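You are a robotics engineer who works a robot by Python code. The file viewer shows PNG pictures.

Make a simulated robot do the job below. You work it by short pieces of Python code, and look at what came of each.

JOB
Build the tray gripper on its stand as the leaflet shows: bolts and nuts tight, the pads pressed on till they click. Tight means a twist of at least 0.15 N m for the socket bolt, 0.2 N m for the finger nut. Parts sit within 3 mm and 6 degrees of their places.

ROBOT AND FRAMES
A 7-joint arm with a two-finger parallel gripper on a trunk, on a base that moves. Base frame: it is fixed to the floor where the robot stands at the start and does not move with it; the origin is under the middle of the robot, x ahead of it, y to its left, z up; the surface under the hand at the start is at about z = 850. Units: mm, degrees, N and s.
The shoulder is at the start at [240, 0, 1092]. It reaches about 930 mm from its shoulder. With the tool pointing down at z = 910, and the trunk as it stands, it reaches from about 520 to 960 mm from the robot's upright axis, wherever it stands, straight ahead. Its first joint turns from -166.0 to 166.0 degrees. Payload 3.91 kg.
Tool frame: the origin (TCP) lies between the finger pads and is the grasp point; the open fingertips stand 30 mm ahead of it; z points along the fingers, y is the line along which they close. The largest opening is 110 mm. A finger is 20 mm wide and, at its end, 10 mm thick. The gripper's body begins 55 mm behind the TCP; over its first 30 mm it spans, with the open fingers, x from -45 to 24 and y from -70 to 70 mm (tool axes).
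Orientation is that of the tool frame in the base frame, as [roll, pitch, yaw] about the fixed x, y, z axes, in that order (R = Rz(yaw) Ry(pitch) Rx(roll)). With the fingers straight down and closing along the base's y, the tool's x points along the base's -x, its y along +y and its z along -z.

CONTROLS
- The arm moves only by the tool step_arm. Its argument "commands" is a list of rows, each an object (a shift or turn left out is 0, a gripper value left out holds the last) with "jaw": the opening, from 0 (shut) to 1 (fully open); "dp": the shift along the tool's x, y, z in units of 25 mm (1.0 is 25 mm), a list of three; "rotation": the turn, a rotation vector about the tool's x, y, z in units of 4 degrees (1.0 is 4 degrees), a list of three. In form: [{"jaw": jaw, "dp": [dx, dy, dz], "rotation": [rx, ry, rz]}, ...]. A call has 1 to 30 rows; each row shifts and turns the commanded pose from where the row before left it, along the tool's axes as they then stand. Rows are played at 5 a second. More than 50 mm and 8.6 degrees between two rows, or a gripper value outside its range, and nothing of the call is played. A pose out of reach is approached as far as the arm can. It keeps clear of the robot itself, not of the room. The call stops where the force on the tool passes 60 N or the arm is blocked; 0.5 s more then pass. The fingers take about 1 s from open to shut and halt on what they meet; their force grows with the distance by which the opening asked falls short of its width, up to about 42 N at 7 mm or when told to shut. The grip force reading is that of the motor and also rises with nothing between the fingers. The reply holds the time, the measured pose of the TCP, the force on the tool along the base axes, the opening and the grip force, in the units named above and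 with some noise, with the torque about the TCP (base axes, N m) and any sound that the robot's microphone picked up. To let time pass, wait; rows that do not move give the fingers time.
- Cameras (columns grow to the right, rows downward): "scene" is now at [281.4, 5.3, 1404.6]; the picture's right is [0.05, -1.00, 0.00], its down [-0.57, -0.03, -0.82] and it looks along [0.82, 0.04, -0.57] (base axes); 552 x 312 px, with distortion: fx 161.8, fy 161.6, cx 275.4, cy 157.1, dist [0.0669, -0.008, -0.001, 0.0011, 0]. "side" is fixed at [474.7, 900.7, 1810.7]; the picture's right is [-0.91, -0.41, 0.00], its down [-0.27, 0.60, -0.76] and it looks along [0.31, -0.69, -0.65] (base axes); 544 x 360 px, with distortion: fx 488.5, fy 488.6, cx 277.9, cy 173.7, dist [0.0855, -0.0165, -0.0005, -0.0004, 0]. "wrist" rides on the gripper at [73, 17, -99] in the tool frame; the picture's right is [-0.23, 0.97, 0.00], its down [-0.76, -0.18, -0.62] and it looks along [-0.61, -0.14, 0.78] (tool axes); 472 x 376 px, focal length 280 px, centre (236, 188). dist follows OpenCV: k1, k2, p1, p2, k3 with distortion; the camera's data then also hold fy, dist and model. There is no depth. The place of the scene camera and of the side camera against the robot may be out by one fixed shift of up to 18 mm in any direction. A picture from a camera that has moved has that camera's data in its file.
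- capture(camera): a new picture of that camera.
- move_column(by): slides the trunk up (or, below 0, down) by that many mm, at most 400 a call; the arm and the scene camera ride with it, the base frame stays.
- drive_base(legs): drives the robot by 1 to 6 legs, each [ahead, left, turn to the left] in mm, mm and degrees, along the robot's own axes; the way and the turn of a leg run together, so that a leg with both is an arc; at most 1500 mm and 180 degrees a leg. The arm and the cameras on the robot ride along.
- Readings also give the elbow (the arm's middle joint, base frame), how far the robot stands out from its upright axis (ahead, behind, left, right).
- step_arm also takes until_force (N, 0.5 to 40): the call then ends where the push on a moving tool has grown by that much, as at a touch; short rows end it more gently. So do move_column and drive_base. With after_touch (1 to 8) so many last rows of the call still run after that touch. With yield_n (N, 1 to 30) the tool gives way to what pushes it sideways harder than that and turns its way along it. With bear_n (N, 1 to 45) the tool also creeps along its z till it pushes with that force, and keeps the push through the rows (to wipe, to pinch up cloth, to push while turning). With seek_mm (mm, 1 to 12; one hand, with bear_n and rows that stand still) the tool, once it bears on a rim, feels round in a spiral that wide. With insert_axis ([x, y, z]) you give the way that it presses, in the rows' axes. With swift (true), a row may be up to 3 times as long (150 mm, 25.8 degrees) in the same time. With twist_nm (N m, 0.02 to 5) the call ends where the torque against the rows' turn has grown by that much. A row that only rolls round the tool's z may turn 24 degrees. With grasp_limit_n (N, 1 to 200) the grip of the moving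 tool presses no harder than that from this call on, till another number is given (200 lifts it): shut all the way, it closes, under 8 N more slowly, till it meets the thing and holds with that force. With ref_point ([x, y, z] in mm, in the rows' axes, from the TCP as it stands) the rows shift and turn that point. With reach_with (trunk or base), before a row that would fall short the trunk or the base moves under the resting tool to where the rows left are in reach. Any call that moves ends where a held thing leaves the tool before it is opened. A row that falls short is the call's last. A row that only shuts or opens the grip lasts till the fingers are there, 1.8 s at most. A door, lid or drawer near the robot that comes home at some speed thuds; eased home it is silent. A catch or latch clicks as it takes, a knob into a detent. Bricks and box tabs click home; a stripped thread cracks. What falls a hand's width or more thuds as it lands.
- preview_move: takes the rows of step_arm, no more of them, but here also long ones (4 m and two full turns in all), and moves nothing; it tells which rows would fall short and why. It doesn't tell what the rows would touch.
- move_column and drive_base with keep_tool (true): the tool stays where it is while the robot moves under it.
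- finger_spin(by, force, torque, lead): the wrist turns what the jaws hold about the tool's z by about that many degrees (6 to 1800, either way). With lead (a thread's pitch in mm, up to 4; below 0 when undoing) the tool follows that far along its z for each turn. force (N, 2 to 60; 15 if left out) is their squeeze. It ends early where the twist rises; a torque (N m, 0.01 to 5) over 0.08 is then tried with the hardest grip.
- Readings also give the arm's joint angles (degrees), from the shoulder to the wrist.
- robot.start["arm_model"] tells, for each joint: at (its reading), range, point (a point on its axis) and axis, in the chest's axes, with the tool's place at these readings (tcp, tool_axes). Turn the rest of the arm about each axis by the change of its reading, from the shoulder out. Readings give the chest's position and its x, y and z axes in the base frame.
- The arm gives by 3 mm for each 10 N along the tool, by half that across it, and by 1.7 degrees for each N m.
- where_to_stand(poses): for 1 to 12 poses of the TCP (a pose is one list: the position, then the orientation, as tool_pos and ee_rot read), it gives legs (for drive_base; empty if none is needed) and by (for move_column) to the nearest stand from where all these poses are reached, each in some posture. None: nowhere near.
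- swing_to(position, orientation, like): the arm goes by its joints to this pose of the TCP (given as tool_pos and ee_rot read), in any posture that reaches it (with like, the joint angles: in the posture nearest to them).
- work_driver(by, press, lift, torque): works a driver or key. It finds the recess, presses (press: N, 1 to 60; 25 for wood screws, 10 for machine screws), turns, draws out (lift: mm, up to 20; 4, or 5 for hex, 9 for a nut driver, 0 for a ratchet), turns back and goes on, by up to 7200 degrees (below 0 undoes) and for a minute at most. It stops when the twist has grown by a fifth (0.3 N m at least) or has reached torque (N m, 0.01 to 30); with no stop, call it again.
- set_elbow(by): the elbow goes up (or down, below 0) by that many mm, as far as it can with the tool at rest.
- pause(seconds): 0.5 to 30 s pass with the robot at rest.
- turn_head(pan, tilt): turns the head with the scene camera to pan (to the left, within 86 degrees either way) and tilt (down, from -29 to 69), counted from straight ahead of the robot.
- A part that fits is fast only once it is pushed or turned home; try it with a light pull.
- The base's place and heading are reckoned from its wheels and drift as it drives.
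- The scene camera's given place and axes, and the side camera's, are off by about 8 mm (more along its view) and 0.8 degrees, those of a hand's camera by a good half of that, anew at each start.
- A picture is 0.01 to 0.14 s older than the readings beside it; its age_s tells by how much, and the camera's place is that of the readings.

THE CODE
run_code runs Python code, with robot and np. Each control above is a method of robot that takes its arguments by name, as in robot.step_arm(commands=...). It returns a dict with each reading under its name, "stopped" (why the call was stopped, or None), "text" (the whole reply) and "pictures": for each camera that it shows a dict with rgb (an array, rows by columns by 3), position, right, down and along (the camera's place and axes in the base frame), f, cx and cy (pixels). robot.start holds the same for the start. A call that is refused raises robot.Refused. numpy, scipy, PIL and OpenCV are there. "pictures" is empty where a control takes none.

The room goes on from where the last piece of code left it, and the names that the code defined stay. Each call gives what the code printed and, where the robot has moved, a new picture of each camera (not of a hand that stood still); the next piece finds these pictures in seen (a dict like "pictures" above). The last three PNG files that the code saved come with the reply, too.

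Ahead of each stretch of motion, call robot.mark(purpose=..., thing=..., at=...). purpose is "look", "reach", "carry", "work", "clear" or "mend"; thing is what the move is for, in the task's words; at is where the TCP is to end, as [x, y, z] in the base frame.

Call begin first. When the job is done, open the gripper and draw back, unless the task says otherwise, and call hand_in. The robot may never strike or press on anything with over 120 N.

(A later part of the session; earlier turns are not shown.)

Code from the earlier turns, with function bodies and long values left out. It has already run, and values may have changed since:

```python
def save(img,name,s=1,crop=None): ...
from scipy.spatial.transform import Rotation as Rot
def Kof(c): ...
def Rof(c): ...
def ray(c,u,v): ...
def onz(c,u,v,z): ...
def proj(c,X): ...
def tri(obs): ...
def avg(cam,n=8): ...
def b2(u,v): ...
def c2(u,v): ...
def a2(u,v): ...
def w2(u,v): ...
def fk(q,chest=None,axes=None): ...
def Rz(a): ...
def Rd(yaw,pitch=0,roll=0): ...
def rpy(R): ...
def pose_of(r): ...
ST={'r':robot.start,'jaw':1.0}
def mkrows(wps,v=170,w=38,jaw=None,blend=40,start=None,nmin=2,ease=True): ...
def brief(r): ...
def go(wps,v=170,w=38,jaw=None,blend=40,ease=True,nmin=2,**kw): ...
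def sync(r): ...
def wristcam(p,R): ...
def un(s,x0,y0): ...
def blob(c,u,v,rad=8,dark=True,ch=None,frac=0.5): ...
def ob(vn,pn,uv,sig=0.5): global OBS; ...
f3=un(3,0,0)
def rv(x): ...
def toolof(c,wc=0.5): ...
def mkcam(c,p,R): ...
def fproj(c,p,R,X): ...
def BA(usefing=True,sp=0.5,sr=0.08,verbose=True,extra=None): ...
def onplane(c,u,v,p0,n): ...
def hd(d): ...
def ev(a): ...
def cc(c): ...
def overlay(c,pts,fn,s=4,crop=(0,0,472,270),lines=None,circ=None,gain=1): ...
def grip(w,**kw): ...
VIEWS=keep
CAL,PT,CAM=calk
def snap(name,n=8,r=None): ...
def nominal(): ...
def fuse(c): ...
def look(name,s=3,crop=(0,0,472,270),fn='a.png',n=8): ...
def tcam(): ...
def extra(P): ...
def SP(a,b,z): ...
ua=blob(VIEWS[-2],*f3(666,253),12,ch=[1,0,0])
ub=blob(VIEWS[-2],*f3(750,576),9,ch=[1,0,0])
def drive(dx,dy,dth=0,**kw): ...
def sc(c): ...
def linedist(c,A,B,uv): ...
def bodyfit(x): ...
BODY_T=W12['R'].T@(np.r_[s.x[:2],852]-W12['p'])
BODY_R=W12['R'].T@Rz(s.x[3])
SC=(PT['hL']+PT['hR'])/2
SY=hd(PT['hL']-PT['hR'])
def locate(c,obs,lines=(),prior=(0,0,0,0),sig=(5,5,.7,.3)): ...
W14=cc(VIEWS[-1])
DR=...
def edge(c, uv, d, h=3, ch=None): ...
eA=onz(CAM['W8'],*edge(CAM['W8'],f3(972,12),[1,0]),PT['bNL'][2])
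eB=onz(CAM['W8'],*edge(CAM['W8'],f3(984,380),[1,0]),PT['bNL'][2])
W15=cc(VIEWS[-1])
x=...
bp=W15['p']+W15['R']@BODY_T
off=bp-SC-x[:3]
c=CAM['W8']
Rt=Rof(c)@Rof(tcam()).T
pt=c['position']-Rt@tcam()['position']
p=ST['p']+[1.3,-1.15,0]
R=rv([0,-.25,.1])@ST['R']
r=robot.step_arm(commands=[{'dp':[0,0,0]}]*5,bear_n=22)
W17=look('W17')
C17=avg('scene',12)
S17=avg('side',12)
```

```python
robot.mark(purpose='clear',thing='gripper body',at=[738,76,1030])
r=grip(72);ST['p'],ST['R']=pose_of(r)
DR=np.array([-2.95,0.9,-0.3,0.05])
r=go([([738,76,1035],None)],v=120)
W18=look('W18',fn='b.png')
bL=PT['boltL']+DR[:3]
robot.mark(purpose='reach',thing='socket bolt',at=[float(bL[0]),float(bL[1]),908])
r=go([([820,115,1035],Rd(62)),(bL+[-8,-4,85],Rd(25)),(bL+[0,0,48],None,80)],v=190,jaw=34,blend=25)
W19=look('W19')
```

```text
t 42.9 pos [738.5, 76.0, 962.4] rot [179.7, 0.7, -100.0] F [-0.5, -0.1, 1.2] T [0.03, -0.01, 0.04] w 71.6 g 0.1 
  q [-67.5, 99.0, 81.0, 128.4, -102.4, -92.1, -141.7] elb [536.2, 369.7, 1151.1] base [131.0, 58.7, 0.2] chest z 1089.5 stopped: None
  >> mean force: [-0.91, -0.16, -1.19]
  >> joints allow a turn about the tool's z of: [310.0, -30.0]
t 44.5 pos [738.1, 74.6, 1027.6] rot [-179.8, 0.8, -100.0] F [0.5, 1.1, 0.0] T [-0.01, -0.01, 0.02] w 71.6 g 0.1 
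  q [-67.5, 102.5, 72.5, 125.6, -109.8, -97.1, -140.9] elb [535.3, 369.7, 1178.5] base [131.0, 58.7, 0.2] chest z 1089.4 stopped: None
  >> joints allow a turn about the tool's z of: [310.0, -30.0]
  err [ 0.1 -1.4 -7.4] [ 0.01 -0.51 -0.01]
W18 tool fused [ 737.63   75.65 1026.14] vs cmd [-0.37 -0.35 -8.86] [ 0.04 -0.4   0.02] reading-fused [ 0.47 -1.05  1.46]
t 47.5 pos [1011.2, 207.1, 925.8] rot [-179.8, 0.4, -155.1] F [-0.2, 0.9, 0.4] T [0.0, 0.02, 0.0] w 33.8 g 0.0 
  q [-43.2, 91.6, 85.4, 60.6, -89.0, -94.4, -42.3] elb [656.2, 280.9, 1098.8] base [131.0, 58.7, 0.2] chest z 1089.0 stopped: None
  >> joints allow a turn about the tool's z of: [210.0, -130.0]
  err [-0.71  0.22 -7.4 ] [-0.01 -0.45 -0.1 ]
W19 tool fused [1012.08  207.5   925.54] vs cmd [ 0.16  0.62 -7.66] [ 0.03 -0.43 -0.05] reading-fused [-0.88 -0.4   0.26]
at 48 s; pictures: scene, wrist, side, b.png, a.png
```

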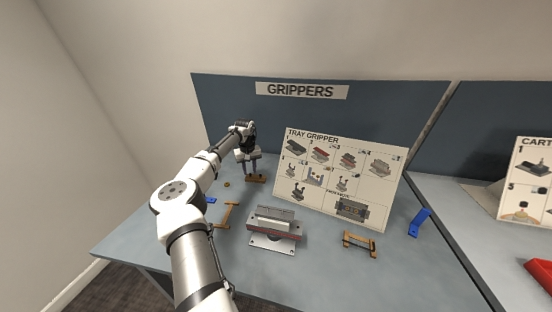

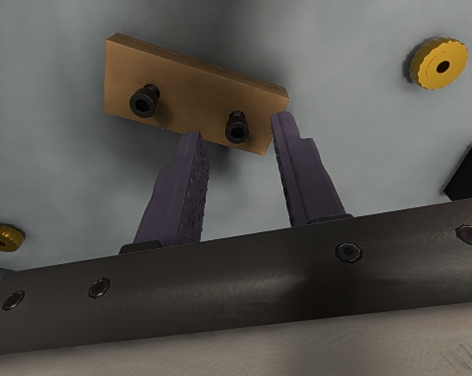

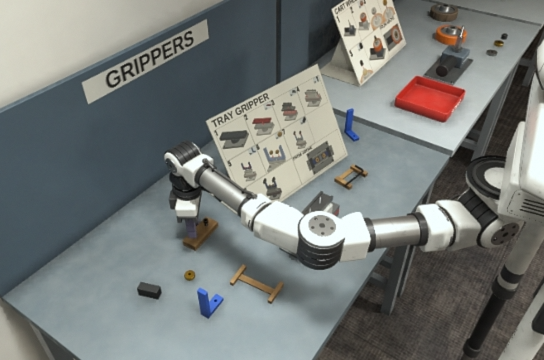

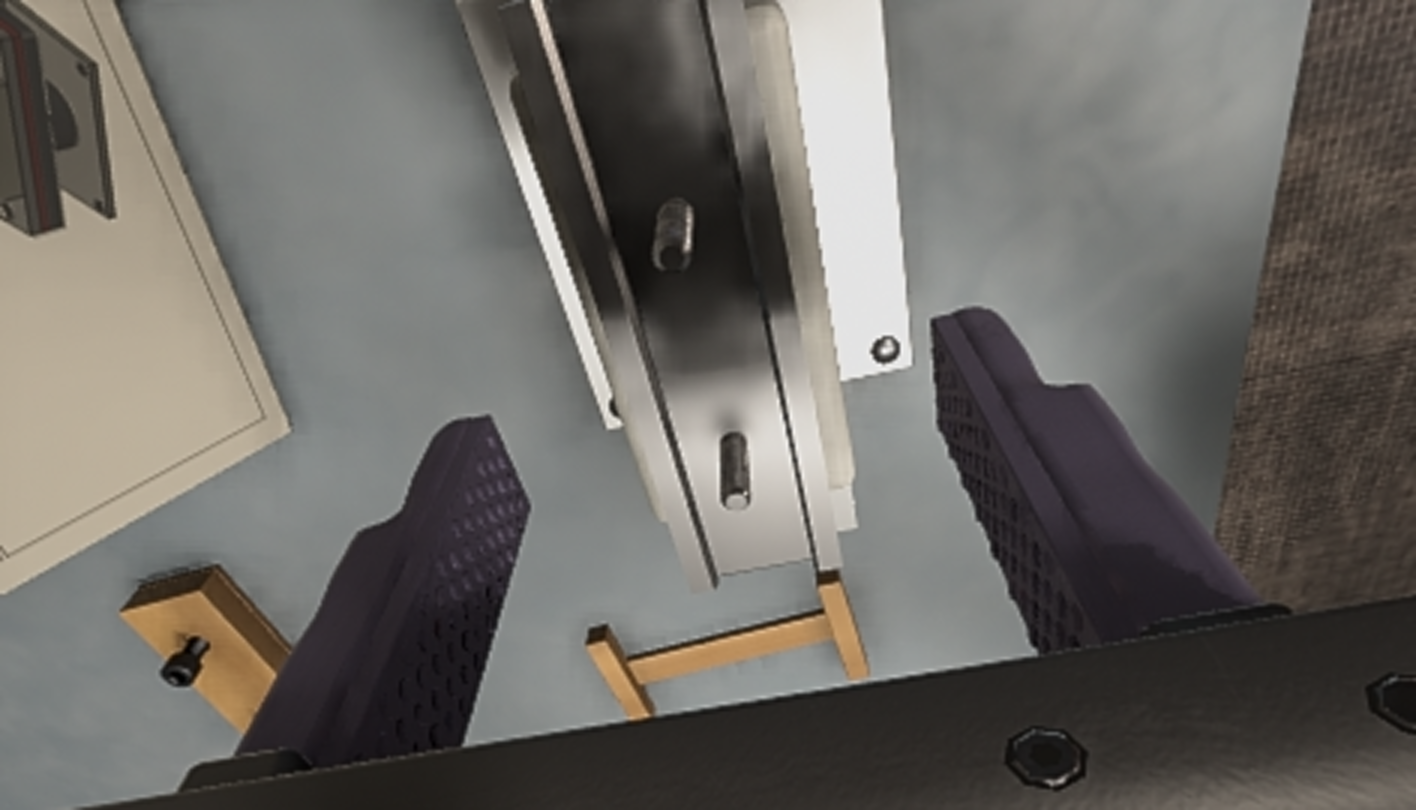

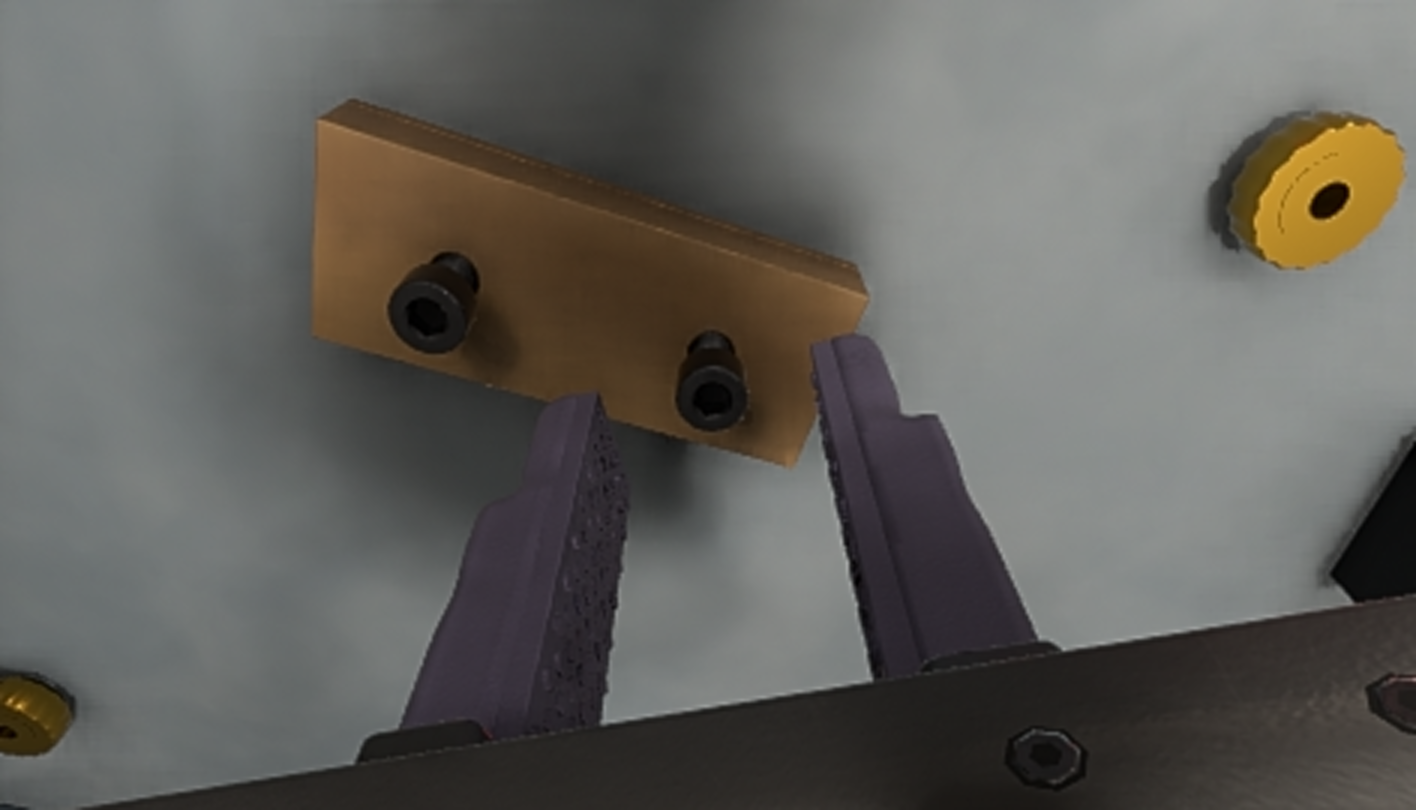

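```python
def resync(c,w=1.0):
    ST['p']=ST['p']*(1-w)+c['p']*w;ST['R']=Rot.from_matrix([ST['R'],c['R']]).mean([1-w+1e-9,w]).as_matrix()
resync(W19)
print('boltR',tri([(W14,*f3(283,663)),(W15,*f3(103,783)),(W18,*f3(176,675)),(W19,*f3(427,315.5))]))
print('block corner',tri([(W14,*f3(215,590)),(W15,*f3(38,715)),(W18,*f3(121,610)),(W19,*f3(312,336))]))
print('block corner2',tri([(W14,*f3(308,566)),(W15,*f3(133,690)),(W18,*f3(201,589)),(W19,*f3(318,120))]))
print('block corner2 bottom',tri([(W14,*f3(324,538)),(W15,*f3(152,658)),(W18,*f3(217,567)),(W19,*f3(353,98))]))
for z in (884,886): print(z,onz(W19,*f3(712,399),z),onz(W19,*f3(427,315.5),z),np.linalg.norm(onz(W19,*f3(676,399),z)-onz(W19,*f3(748,399),z)))
for z in (864,866): print(z,onz(W19,*f3(712,352),z),onz(W19,*f3(455,275),z))
print('nut1',onz(W19,*f3(1329,201),861))
x=locate(W18,[('leafBL',f3(290,429)),('leafIn',f3(263,417)),('bFL',f3(607,430)),('bNL',f3(912,365))],prior=DR,sig=(1.5,1.5,.7,.15))
print('stud',tri([(W17,*f3(661,485)),(W18,*f3(671,258))]))
for z in (987,989):
  for p in [(671,258),(736,501)]: print(z,Rz(-SY)@(onz(W18,*f3(*p),z)-SC-x[:3]))
overlay(W19,None,'a.png',8,(110,60,290,170),gain=2)
```

```text
boltR (array([1008.14,  157.15,  885.92]), [array([-0.82, -0.87]), array([-0.6 ,  0.71]), array([1.12, 0.17]), array([ 0.22, -0.09])])
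block corner (array([1024.92,  130.98,  867.29]), [array([-0.76, -0.34]), array([-0.63, -0.53]), array([0.28, 1.01]), array([ 1.01, -1.37])])
block corner2 (array([985.89, 135.28, 866.94]), [array([ 0.26, -1.05]), array([-2.07,  0.1 ]), array([0.67, 0.85]), array([ 1.61, -0.8 ])])
block corner2 bottom (array([985.88, 135.29, 851.63]), [array([ 0.01, -0.57]), array([-1.07,  0.4 ]), array([1.  , 0.12]), array([0.06, 0.39])])
884 [1014.67  207.48  884.  ] [1009.13  156.55  884.  ] 13.14951873425283
886 [1013.63  207.26  886.  ] [1008.17  157.06  886.  ] 12.959270334674592
864 [1014.74  207.54  864.  ] [1009.44  156.63  864.  ]
866 [1013.84  207.35  866.  ] [1008.61  157.08  866.  ]
nut1 [964.19 312.13 861.  ]
drift [-2.79 -0.71  0.02  0.08] res [-0.12  0.43  0.3  -0.25 -0.03 -0.63 -0.09  0.45]
stud (array([733.92,  50.44, 989.76]), [array([-1.61, -0.06]), array([1.  , 0.05])])
987 [-22.81  -0.84  87.13]
987 [26.07 -0.41 87.13]
989 [-23.47  -0.6   89.13]
989 [24.68 -0.18 89.13]
at 48 s; pictures: a.png
```

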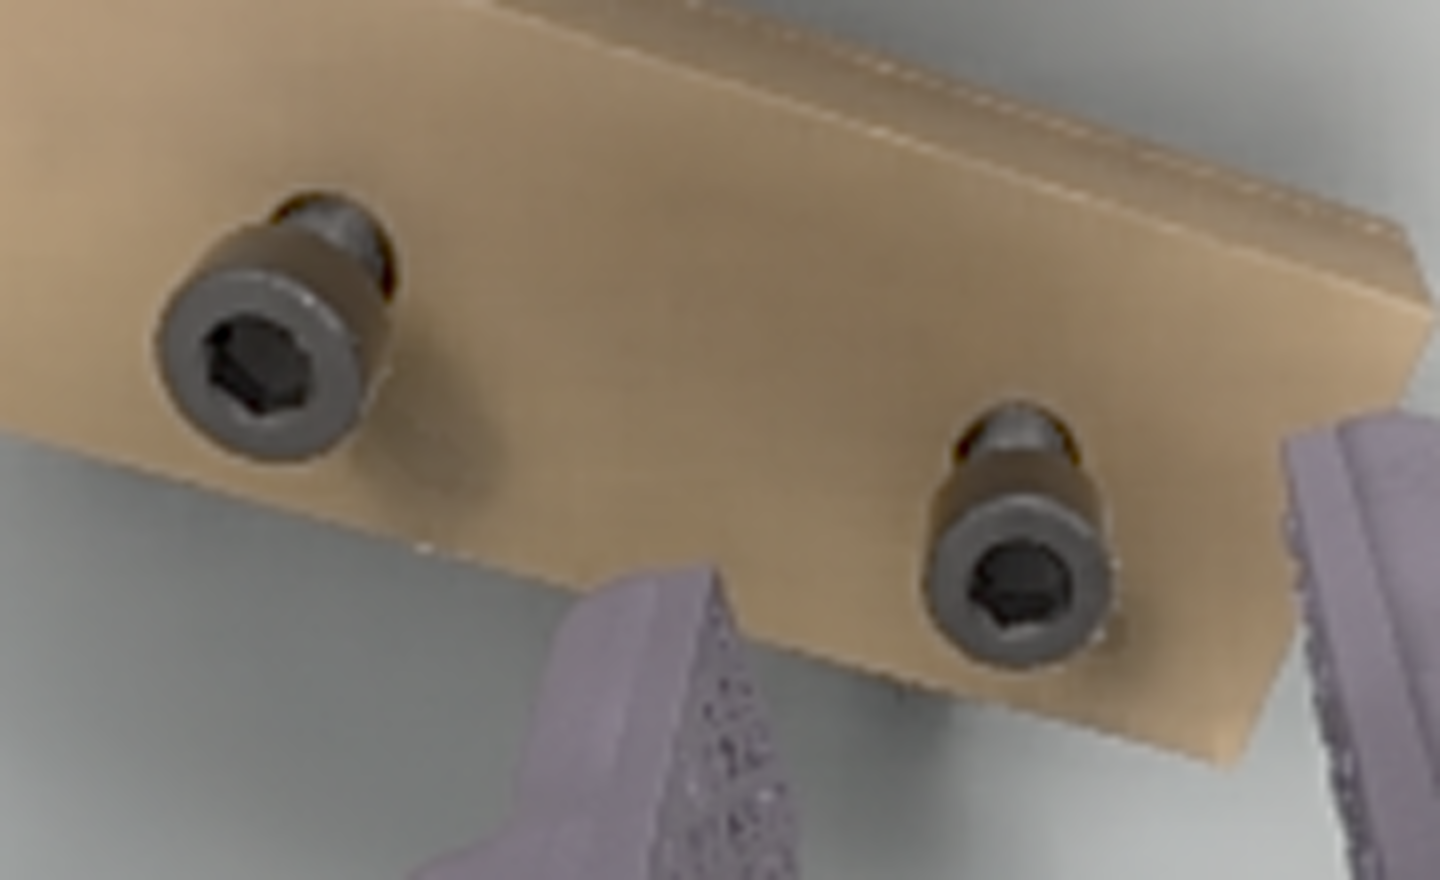

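```python
r=go([([1013.4,207.3,907],Rd(25))],v=50)
grip(0)
W20=look('W20',fn='b.png',s=6,crop=(170,60,310,200))
robot.mark(purpose='carry',thing='socket bolt',at=[724.5,0.5,955])
r=go([([1013.4,207.3,935],None,50),([1000,200,1000],None)],v=140,blend=12)
W21=look('W21')
overlay(W21,None,'c.png',10,(190,80,290,180),gain=2)
```

```text
t 48.7 pos [1013.6, 206.5, 908.2] rot [-179.9, 0.4, -154.8] F [0.1, -0.2, -0.4] T [0.01, 0.01, -0.02] w 33.8 g 0.0 
  q [-43.2, 91.2, 87.6, 60.5, -89.7, -92.3, -42.2] elb [658.2, 278.5, 1095.7] base [131.0, 58.7, 0.2] chest z 1087.6 stopped: None
  >> joints allow a turn about the tool's z of: [210.0, -130.0]
  err [ 0.2 -0.8  1.2] [ 0.08 -0.4   0.2 ]
t 49.6 pos [1013.3, 206.3, 908.1] rot [-179.8, 0.1, -154.8] F [0.4, -0.2, 1.1] T [-0.01, 0.02, 0.04] w 12.2 g 41.7 
  q [-42.9, 91.2, 87.5, 60.0, -89.8, -92.6, -42.1] elb [658.4, 278.6, 1095.3] base [131.0, 58.7, 0.2] chest z 1087.6 stopped: None
  >> mean force: [-0.17, 0.15, 0.4]
  >> joints allow a turn about the tool's z of: [210.0, -130.0]
W20 tool fused [1013.43  206.77  907.52] vs cmd [ 0.03 -0.53  0.52] [-0.11 -0.19  0.13] reading-fused [-0.13 -0.47  0.58]
t 51.6 pos [999.3, 197.9, 1001.2] rot [-179.8, 0.1, -154.8] F [-0.8, -0.6, 0.0] T [0.0, -0.01, -0.08] w 12.2 g 41.9 
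  q [-43.7, 97.8, 82.8, 62.0, -93.6, -99.8, -44.0] elb [654.9, 279.3, 1142.5] base [131.0, 58.7, 0.2] chest z 1089.2 stopped: None
  >> joints allow a turn about the tool's z of: [210.0, -130.0]
  err [-0.7 -2.1  1.2] [-0.14 -0.18  0.2 ]
W21 tool fused [ 999.32  198.86 1000.52] vs cmd [-0.68 -1.14  0.52] [-0.07 -0.18  0.11] reading-fused [-0.02 -0.96  0.68]
at 52 s; pictures: scene, wrist, side, b.png, a.png, c.png
```

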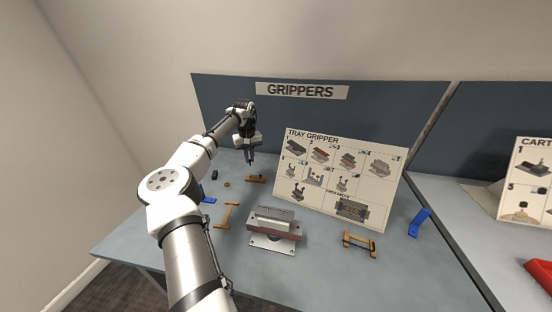

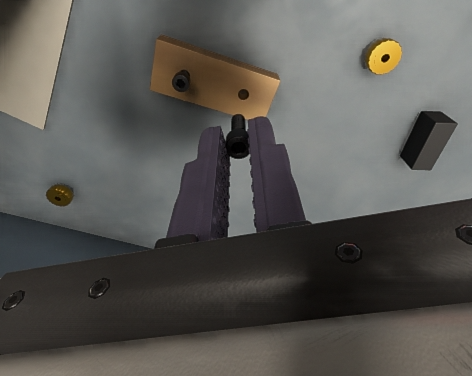

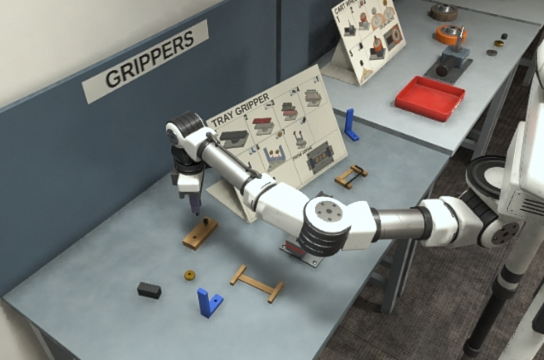

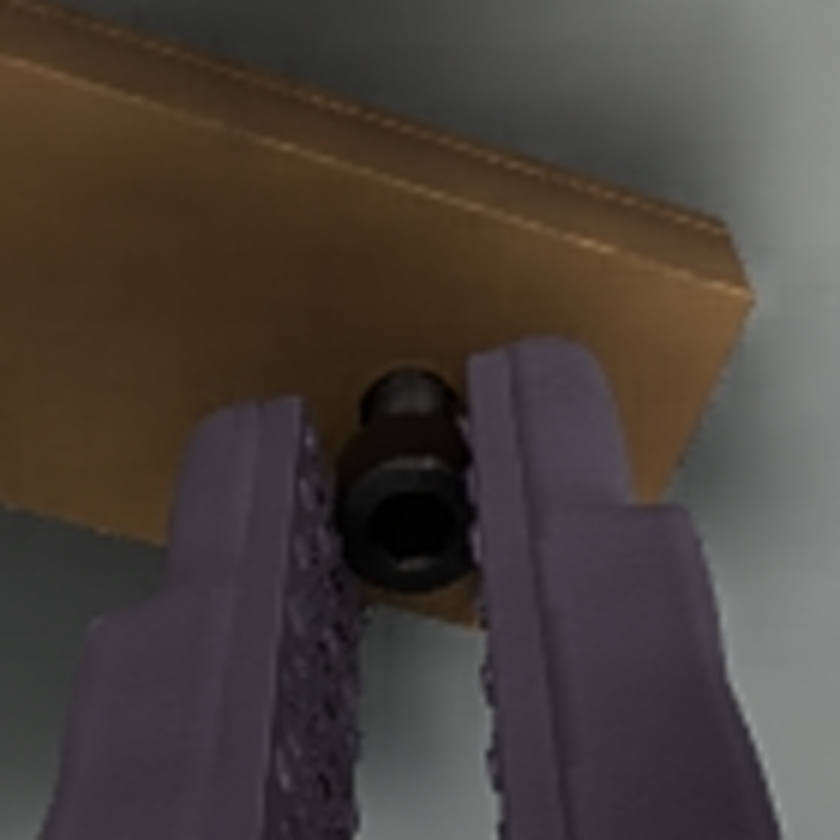

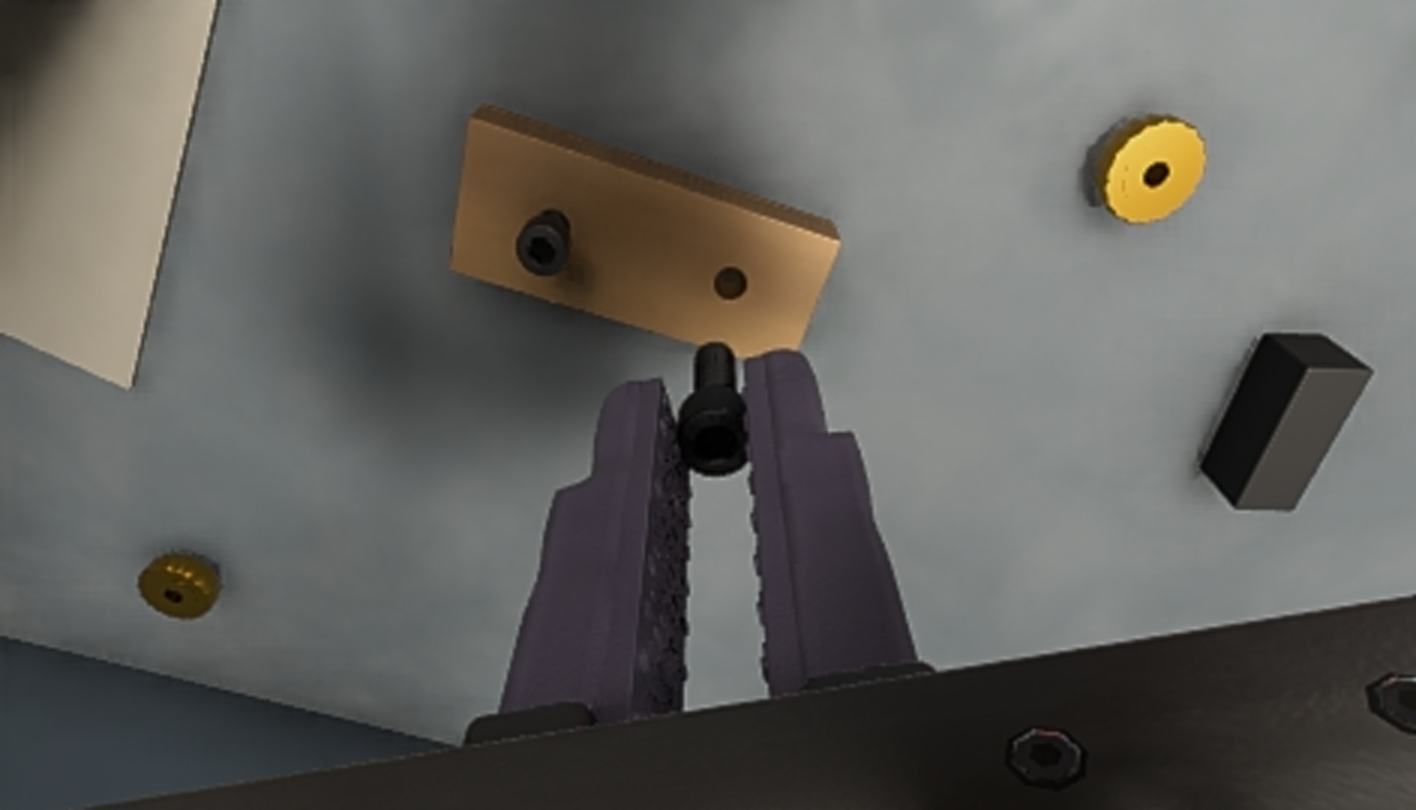

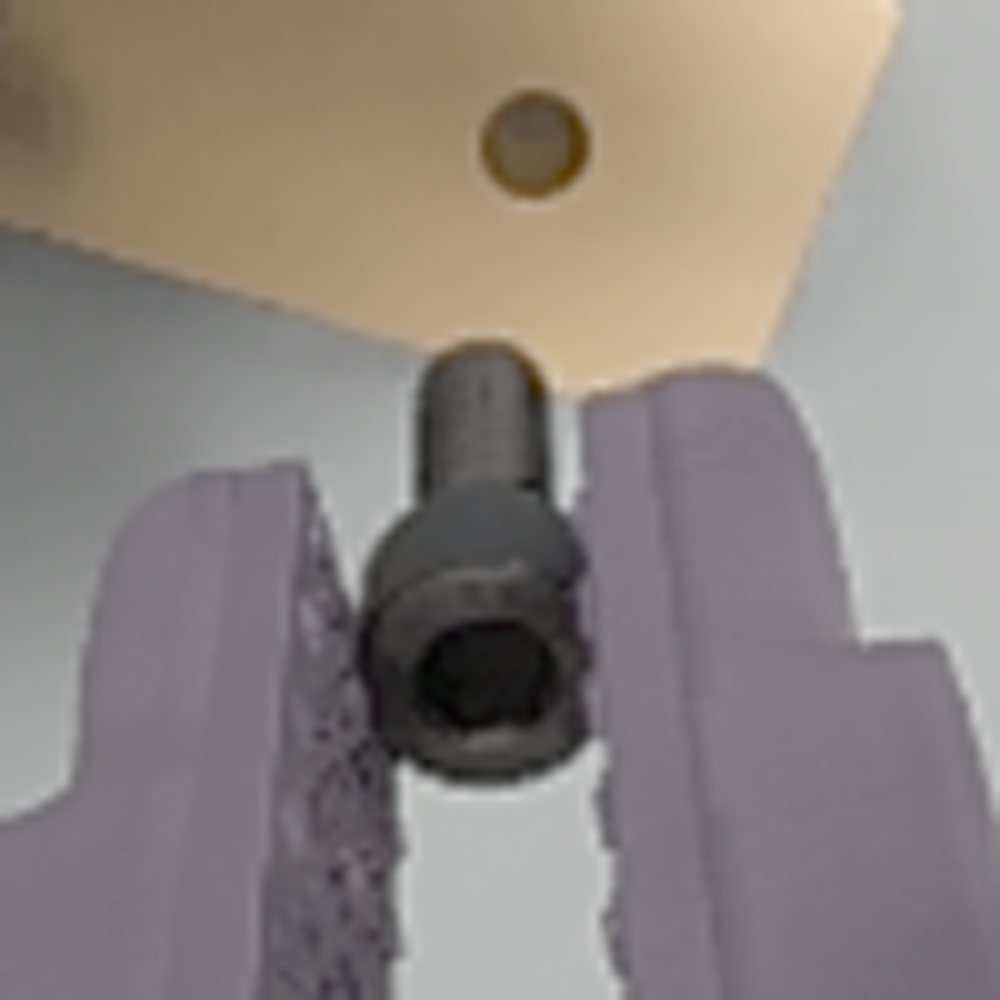

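```python
f10=un(10,190,80);tc=tcam()
print('head',onz(tc,*f10(483,676),21.5),'tip',onplane(tc,*f10(484,339),np.array([3.5,0,0]),np.array([1.,0,0])))
print('holeL',onz(W21,*f10(535,143),866.5),np.linalg.norm(onz(W21,*f10(482,143),866.5)-onz(W21,*f10(589,143),866.5)))
print('nut1',tri([(W19,*f3(1329,201)),(W21,*f3(1156,174))]),'boltR',tri([(W19,*f3(427,315.5)),(W21,*f3(541,251))]))
for p in [(1307,367),(1373,371),(1292,510),(1236,508)]: print('pad1',onz(W21,*f3(*p),873))
DR=np.array([-2.85,0.3,-0.2,0.07])
def SQ(a,b,z): return np.r_[(SC+DR[:3]+a*ev(SY+DR[3])+b*ev(SY+DR[3]+90))[:2],z]
resync(W21,.7)
r=go([([865,115,1005],Rd(55)),([790,-14,1000],Rd(SY)),(SQ(-84,0,995),None),(SQ(-76,0,978),None,45)],v=170,blend=22)
W22=look('W22')
overlay(W22,None,'c.png',10,(190,70,290,170),gain=1.5)
```

```text
head [ 0.45 -0.07 21.5 ] tip [ 3.5   0.88 53.59]
holeL [1012.92  206.49  866.5 ] 8.91718185271307
nut1 (array([962.62, 305.07, 870.41]), [array([ 0.35, -0.71]), array([-0.19,  0.49])]) boltR (array([1008.43,  156.78,  885.22]), [array([-0.17, -0.26]), array([0.11, 0.18])])
pad1 [1000.11  373.79  873.  ]
pad1 [997.26 393.21 873.  ]
pad1 [1045.59  401.26  873.  ]
pad1 [1048.66  383.    873.  ]
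t 55.1 pos [724.0, 0.0, 978.7] rot [179.9, -0.2, -100.1] F [-0.6, 0.8, -0.9] T [0.02, -0.02, 0.01] w 12.2 g 42.1 
  q [-56.9, 100.0, 78.3, 129.6, -105.3, -92.3, -153.7] elb [590.3, 335.6, 1159.8] base [131.0, 58.7, 0.2] chest z 1089.6 stopped: None
  >> joints allow a turn about the tool's z of: [330.0, -20.0]
  err [-0.67  0.13  0.7 ] [-0.18  0.13  0.04]
W22 tool fused [724.33  -0.03 978.53] vs cmd [-0.35  0.1   0.53] [-0.18  0.1  -0.06] reading-fused [-0.33  0.03  0.17]
at 55 s; pictures: scene, wrist, side, a.png, c.png
```

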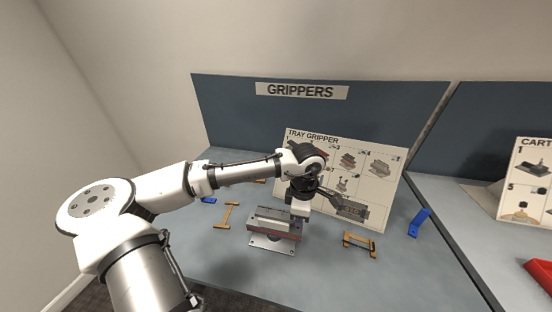

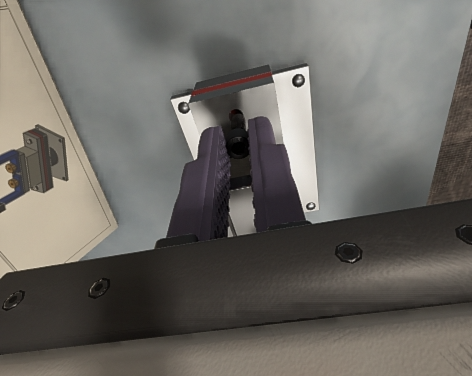

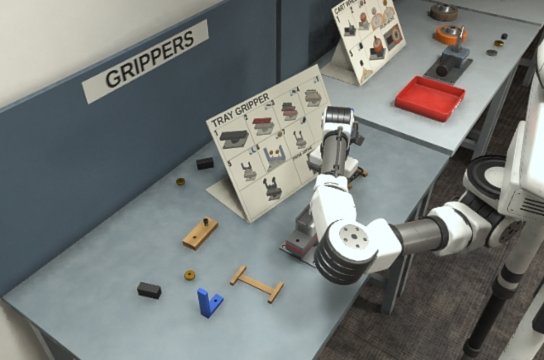

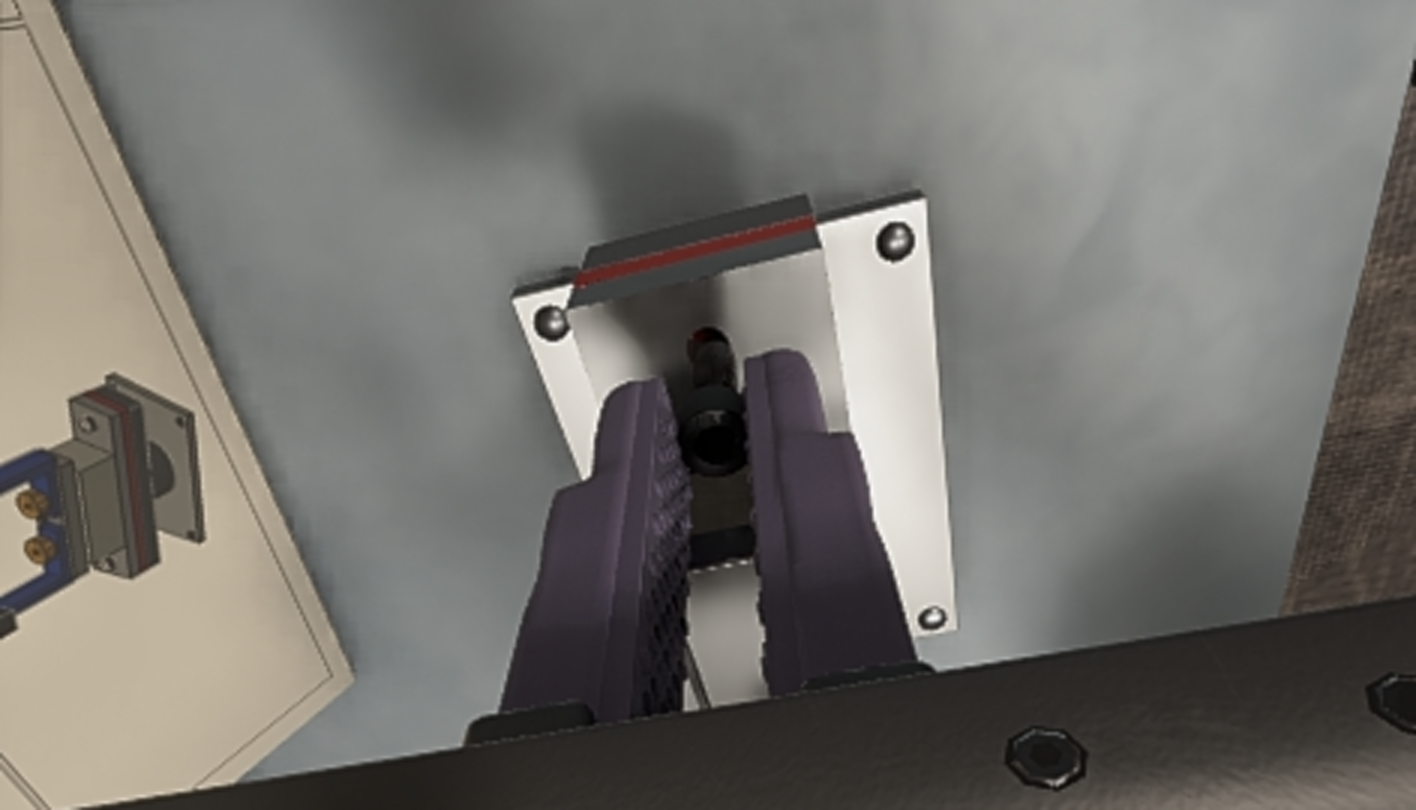

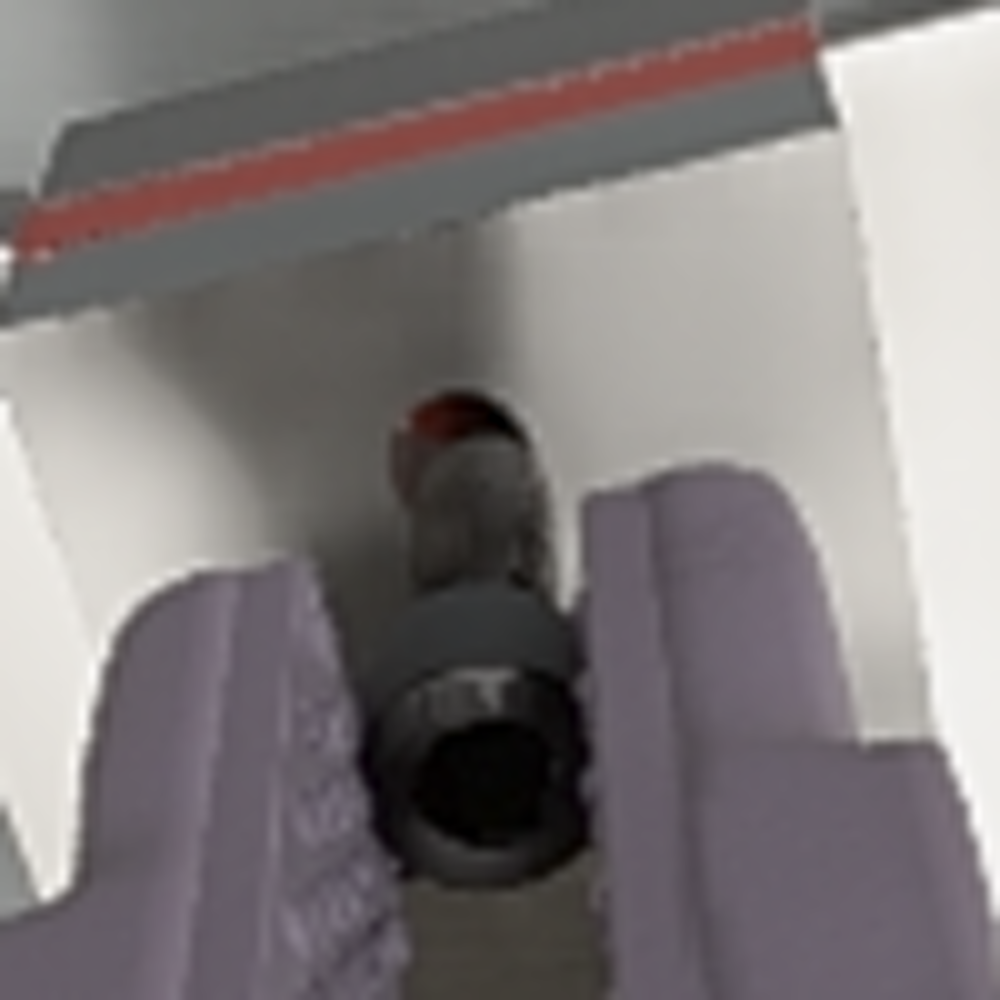

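```python
g=un(10,190,70)
x=locate(W22,[('leafBL',f3(354,680)),('leafIn',f3(332,676)),('bFR',f3(512,299)),('bNL',f3(958,630))],prior=DR,sig=(1.5,1.5,.7,.15))
for z in (915.5,917.5):
    a=onz(W22,*f3(565,310),z);b=onz(W22,*g(838,128),z);h=onz(W22,*g(461,458),z)
    print(z,np.linalg.norm(a-b),[Rz(-SY)@(q-SC-x[:3]) for q in (a,b,h)],W22['R'].T@(h-W22['p']))
print(onz(tc,*f10(484,398),53))
```

```text
drift [-2.87 -0.11  0.12  0.23] res [ 0.04 -0.04 -0.16 -0.38  0.15  0.14 -0.07  0.18]
915.5 50.759692816548416 [array([-88.29, -26.81,  15.53]), array([-88.64,  23.95,  15.53]), array([-74.35,  -1.23,  15.53])] [-1.42 -1.62 63.02]
917.5 50.127167547113594 [array([-88.98, -26.29,  17.53]), array([-89.32,  23.84,  17.53]), array([-75.21,  -1.02,  17.53])] [-0.55 -1.41 61.02]
[ 0.27  0.14 53.  ]
at 55 s; pictures: none, as the robot has not moved
```

```python
p=ST['p']+[1.3,0.3,0]
r=go([(p-[0,0,4],None),(p-[0,0,30],None)],v=18,blend=2,until_force=6)
W23=look('W23')
overlay(W23,None,'c.png',10,(190,80,290,180),gain=1.5)
```

```text
t 57.7 pos [725.2, -0.5, 954.1] rot [179.8, -0.2, -100.2] F [-3.6, 2.1, 0.3] T [-0.01, 0.06, 0.02] w 11.5 g 41.8 
  q [-56.8, 98.1, 81.7, 130.3, -101.9, -90.9, -153.8] elb [594.4, 336.0, 1144.7] base [131.0, 58.7, 0.2] chest z 1089.6 stopped: stopped in row 11: the force on the tool changed by as much as was asked; the commanded pose now lies on the row's line, as far along as the tool got
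  >> joints allow a turn about the tool's z of: [320.0, -20.0]
  >> stopped in row 11: the force on the tool changed by as much as was asked; the commanded pose now lies on the row's line, as far along as the tool got
  err [-0.77 -0.67  6.1 ] [-0.16  0.23 -0.06]
W23 tool fused [724.87   1.04 954.24] vs cmd [-0.33  1.54  0.14] [-0.    0.11 -0.04] reading-fused [ 0.33 -1.54 -0.14]
at 58 s; pictures: scene, wrist, side, a.png, c.png
```

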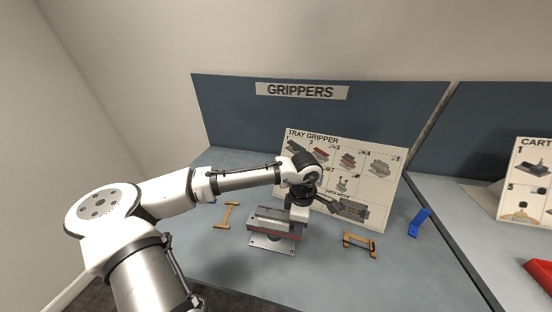

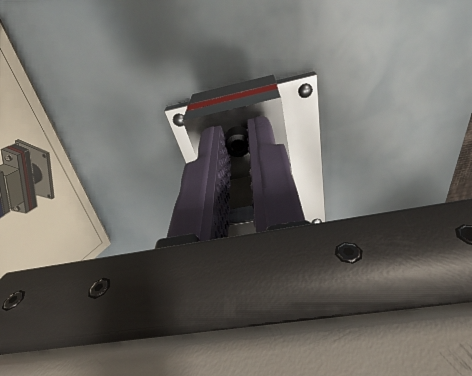

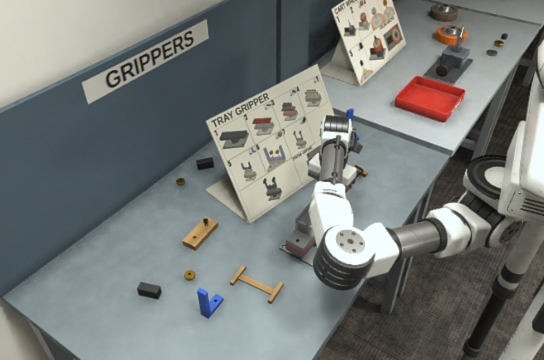

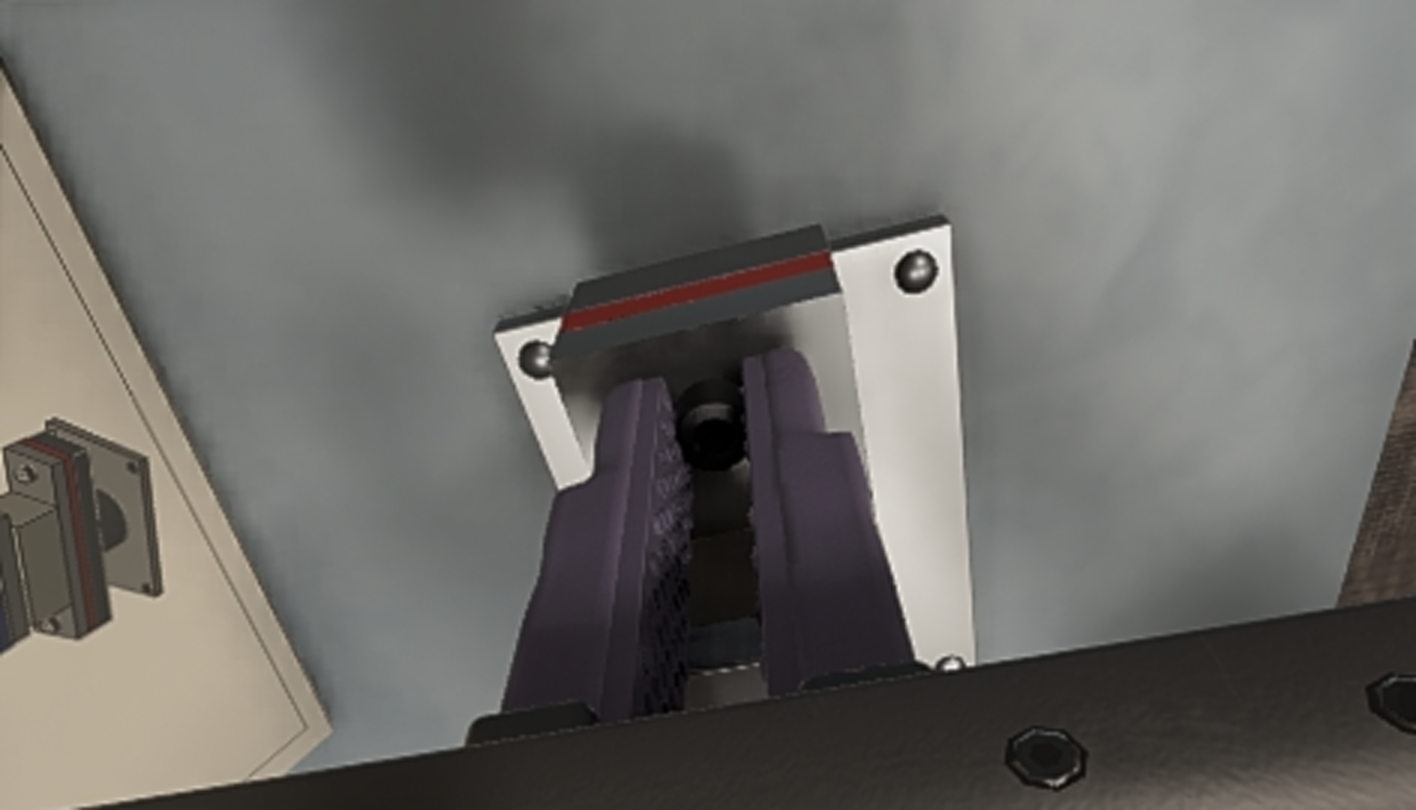

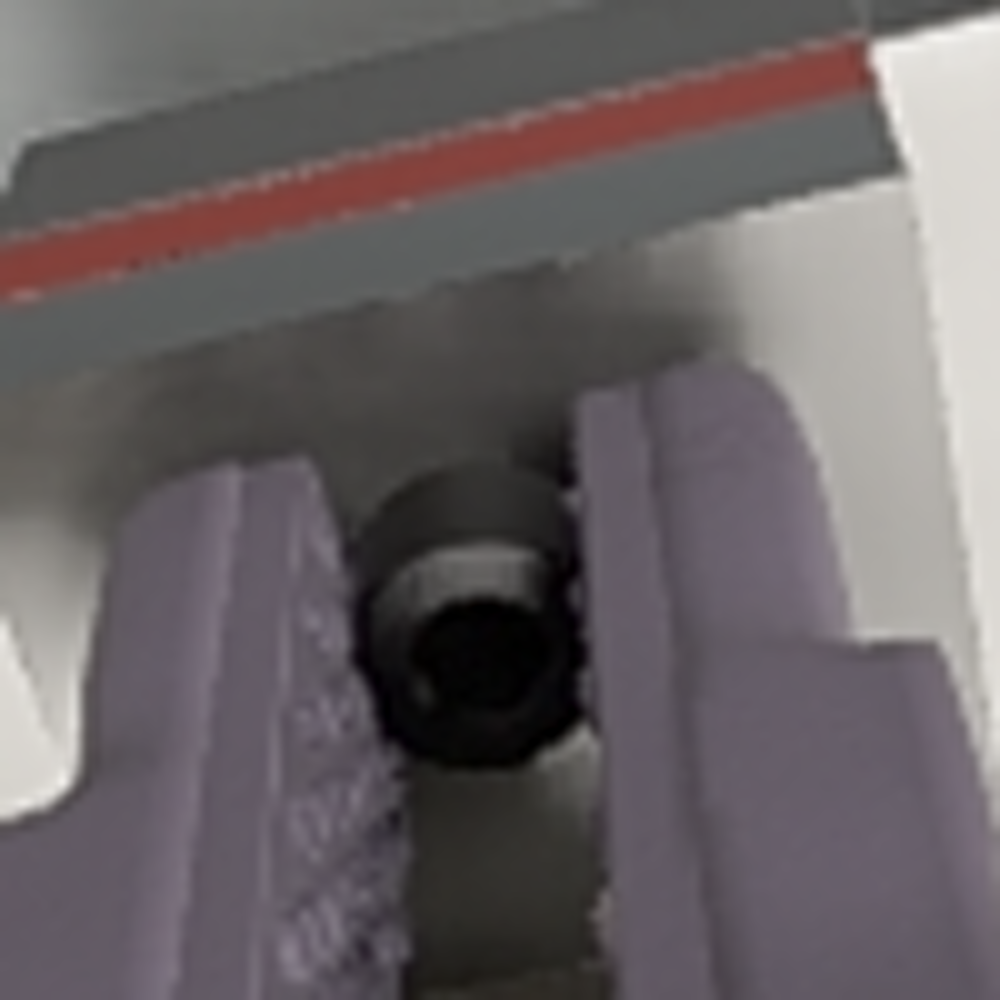

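```python
robot.mark(purpose='clear',thing='socket bolt',at=[724,-6,990])
grip(24)
ST['p']=np.array([725.6,0.3,954.0])
r=go([(SQ(-77,0,966),None,60),(SQ(-84,0,990),None)],v=100,blend=6)
W24=look('W24',fn='b.png',s=8,crop=(180,50,320,170))
robot.mark(purpose='reach',thing='socket bolt',at=[1008.3,157,907.5])
r=go([([775,-8,1030],Rd(62)),([900,160,1020],Rd(-45)),([1000,162,975],Rd(-100)),([1008.3,157,928],None,80)],v=170,w=42,jaw=32,blend=25)
W25=look('W25')
```

```text
t 58.5 pos [725.5, 0.4, 954.8] rot [-179.7, -0.1, -100.3] F [0.4, -0.1, 0.4] T [0.03, -0.01, -0.03] w 23.7 g 0.0 
  q [-56.9, 98.2, 81.6, 130.5, -101.5, -90.8, -153.9] elb [594.7, 336.6, 1146.8] base [131.0, 58.7, 0.2] chest z 1089.6 stopped: None
  >> mean force: [-1.21, 0.47, 0.41]
  >> joints allow a turn about the tool's z of: [320.0, -20.0]
t 60.0 pos [723.5, -8.9, 989.3] rot [-179.7, -0.1, -100.3] F [0.1, 0.1, 0.3] T [-0.01, 0.01, -0.02] w 23.7 g 0.1 
  q [-55.5, 100.3, 76.8, 129.1, -106.1, -93.3, -154.8] elb [599.0, 330.3, 1163.0] base [131.0, 58.7, 0.2] chest z 1089.6 stopped: None
  >> joints allow a turn about the tool's z of: [330.0, -20.0]
  err [ 0.23 -0.89 -0.7 ] [ 0.01 -0.51 -0.1 ]
W24 tool fused [724.02  -7.79 988.77] vs cmd [ 0.75  0.22 -1.23] [-0.03 -0.48 -0.14] reading-fused [-0.52 -1.11  0.53]
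t 65.6 pos [1008.6, 156.9, 927.9] rot [179.9, 0.1, 80.2] F [-0.7, 0.2, 0.0] T [-0.02, 0.0, 0.0] w 31.7 g 0.0 
  q [-40.7, 91.1, 84.6, 64.3, -88.7, -95.3, 76.2] elb [666.8, 268.5, 1098.4] base [131.0, 58.7, 0.2] chest z 1089.4 stopped: None
  >> joints allow a turn about the tool's z of: [90.0, -240.0]
  err [ 0.3 -0.1 -0.1] [-0.12 -0.08  0.2 ]
W25 tool fused [1009.52  156.08  927.57] vs cmd [ 1.22 -0.92 -0.43] [-0.06 -0.11  0.22] reading-fused [-0.92  0.82  0.33]
at 66 s; pictures: scene, wrist, side, b.png, a.png
```

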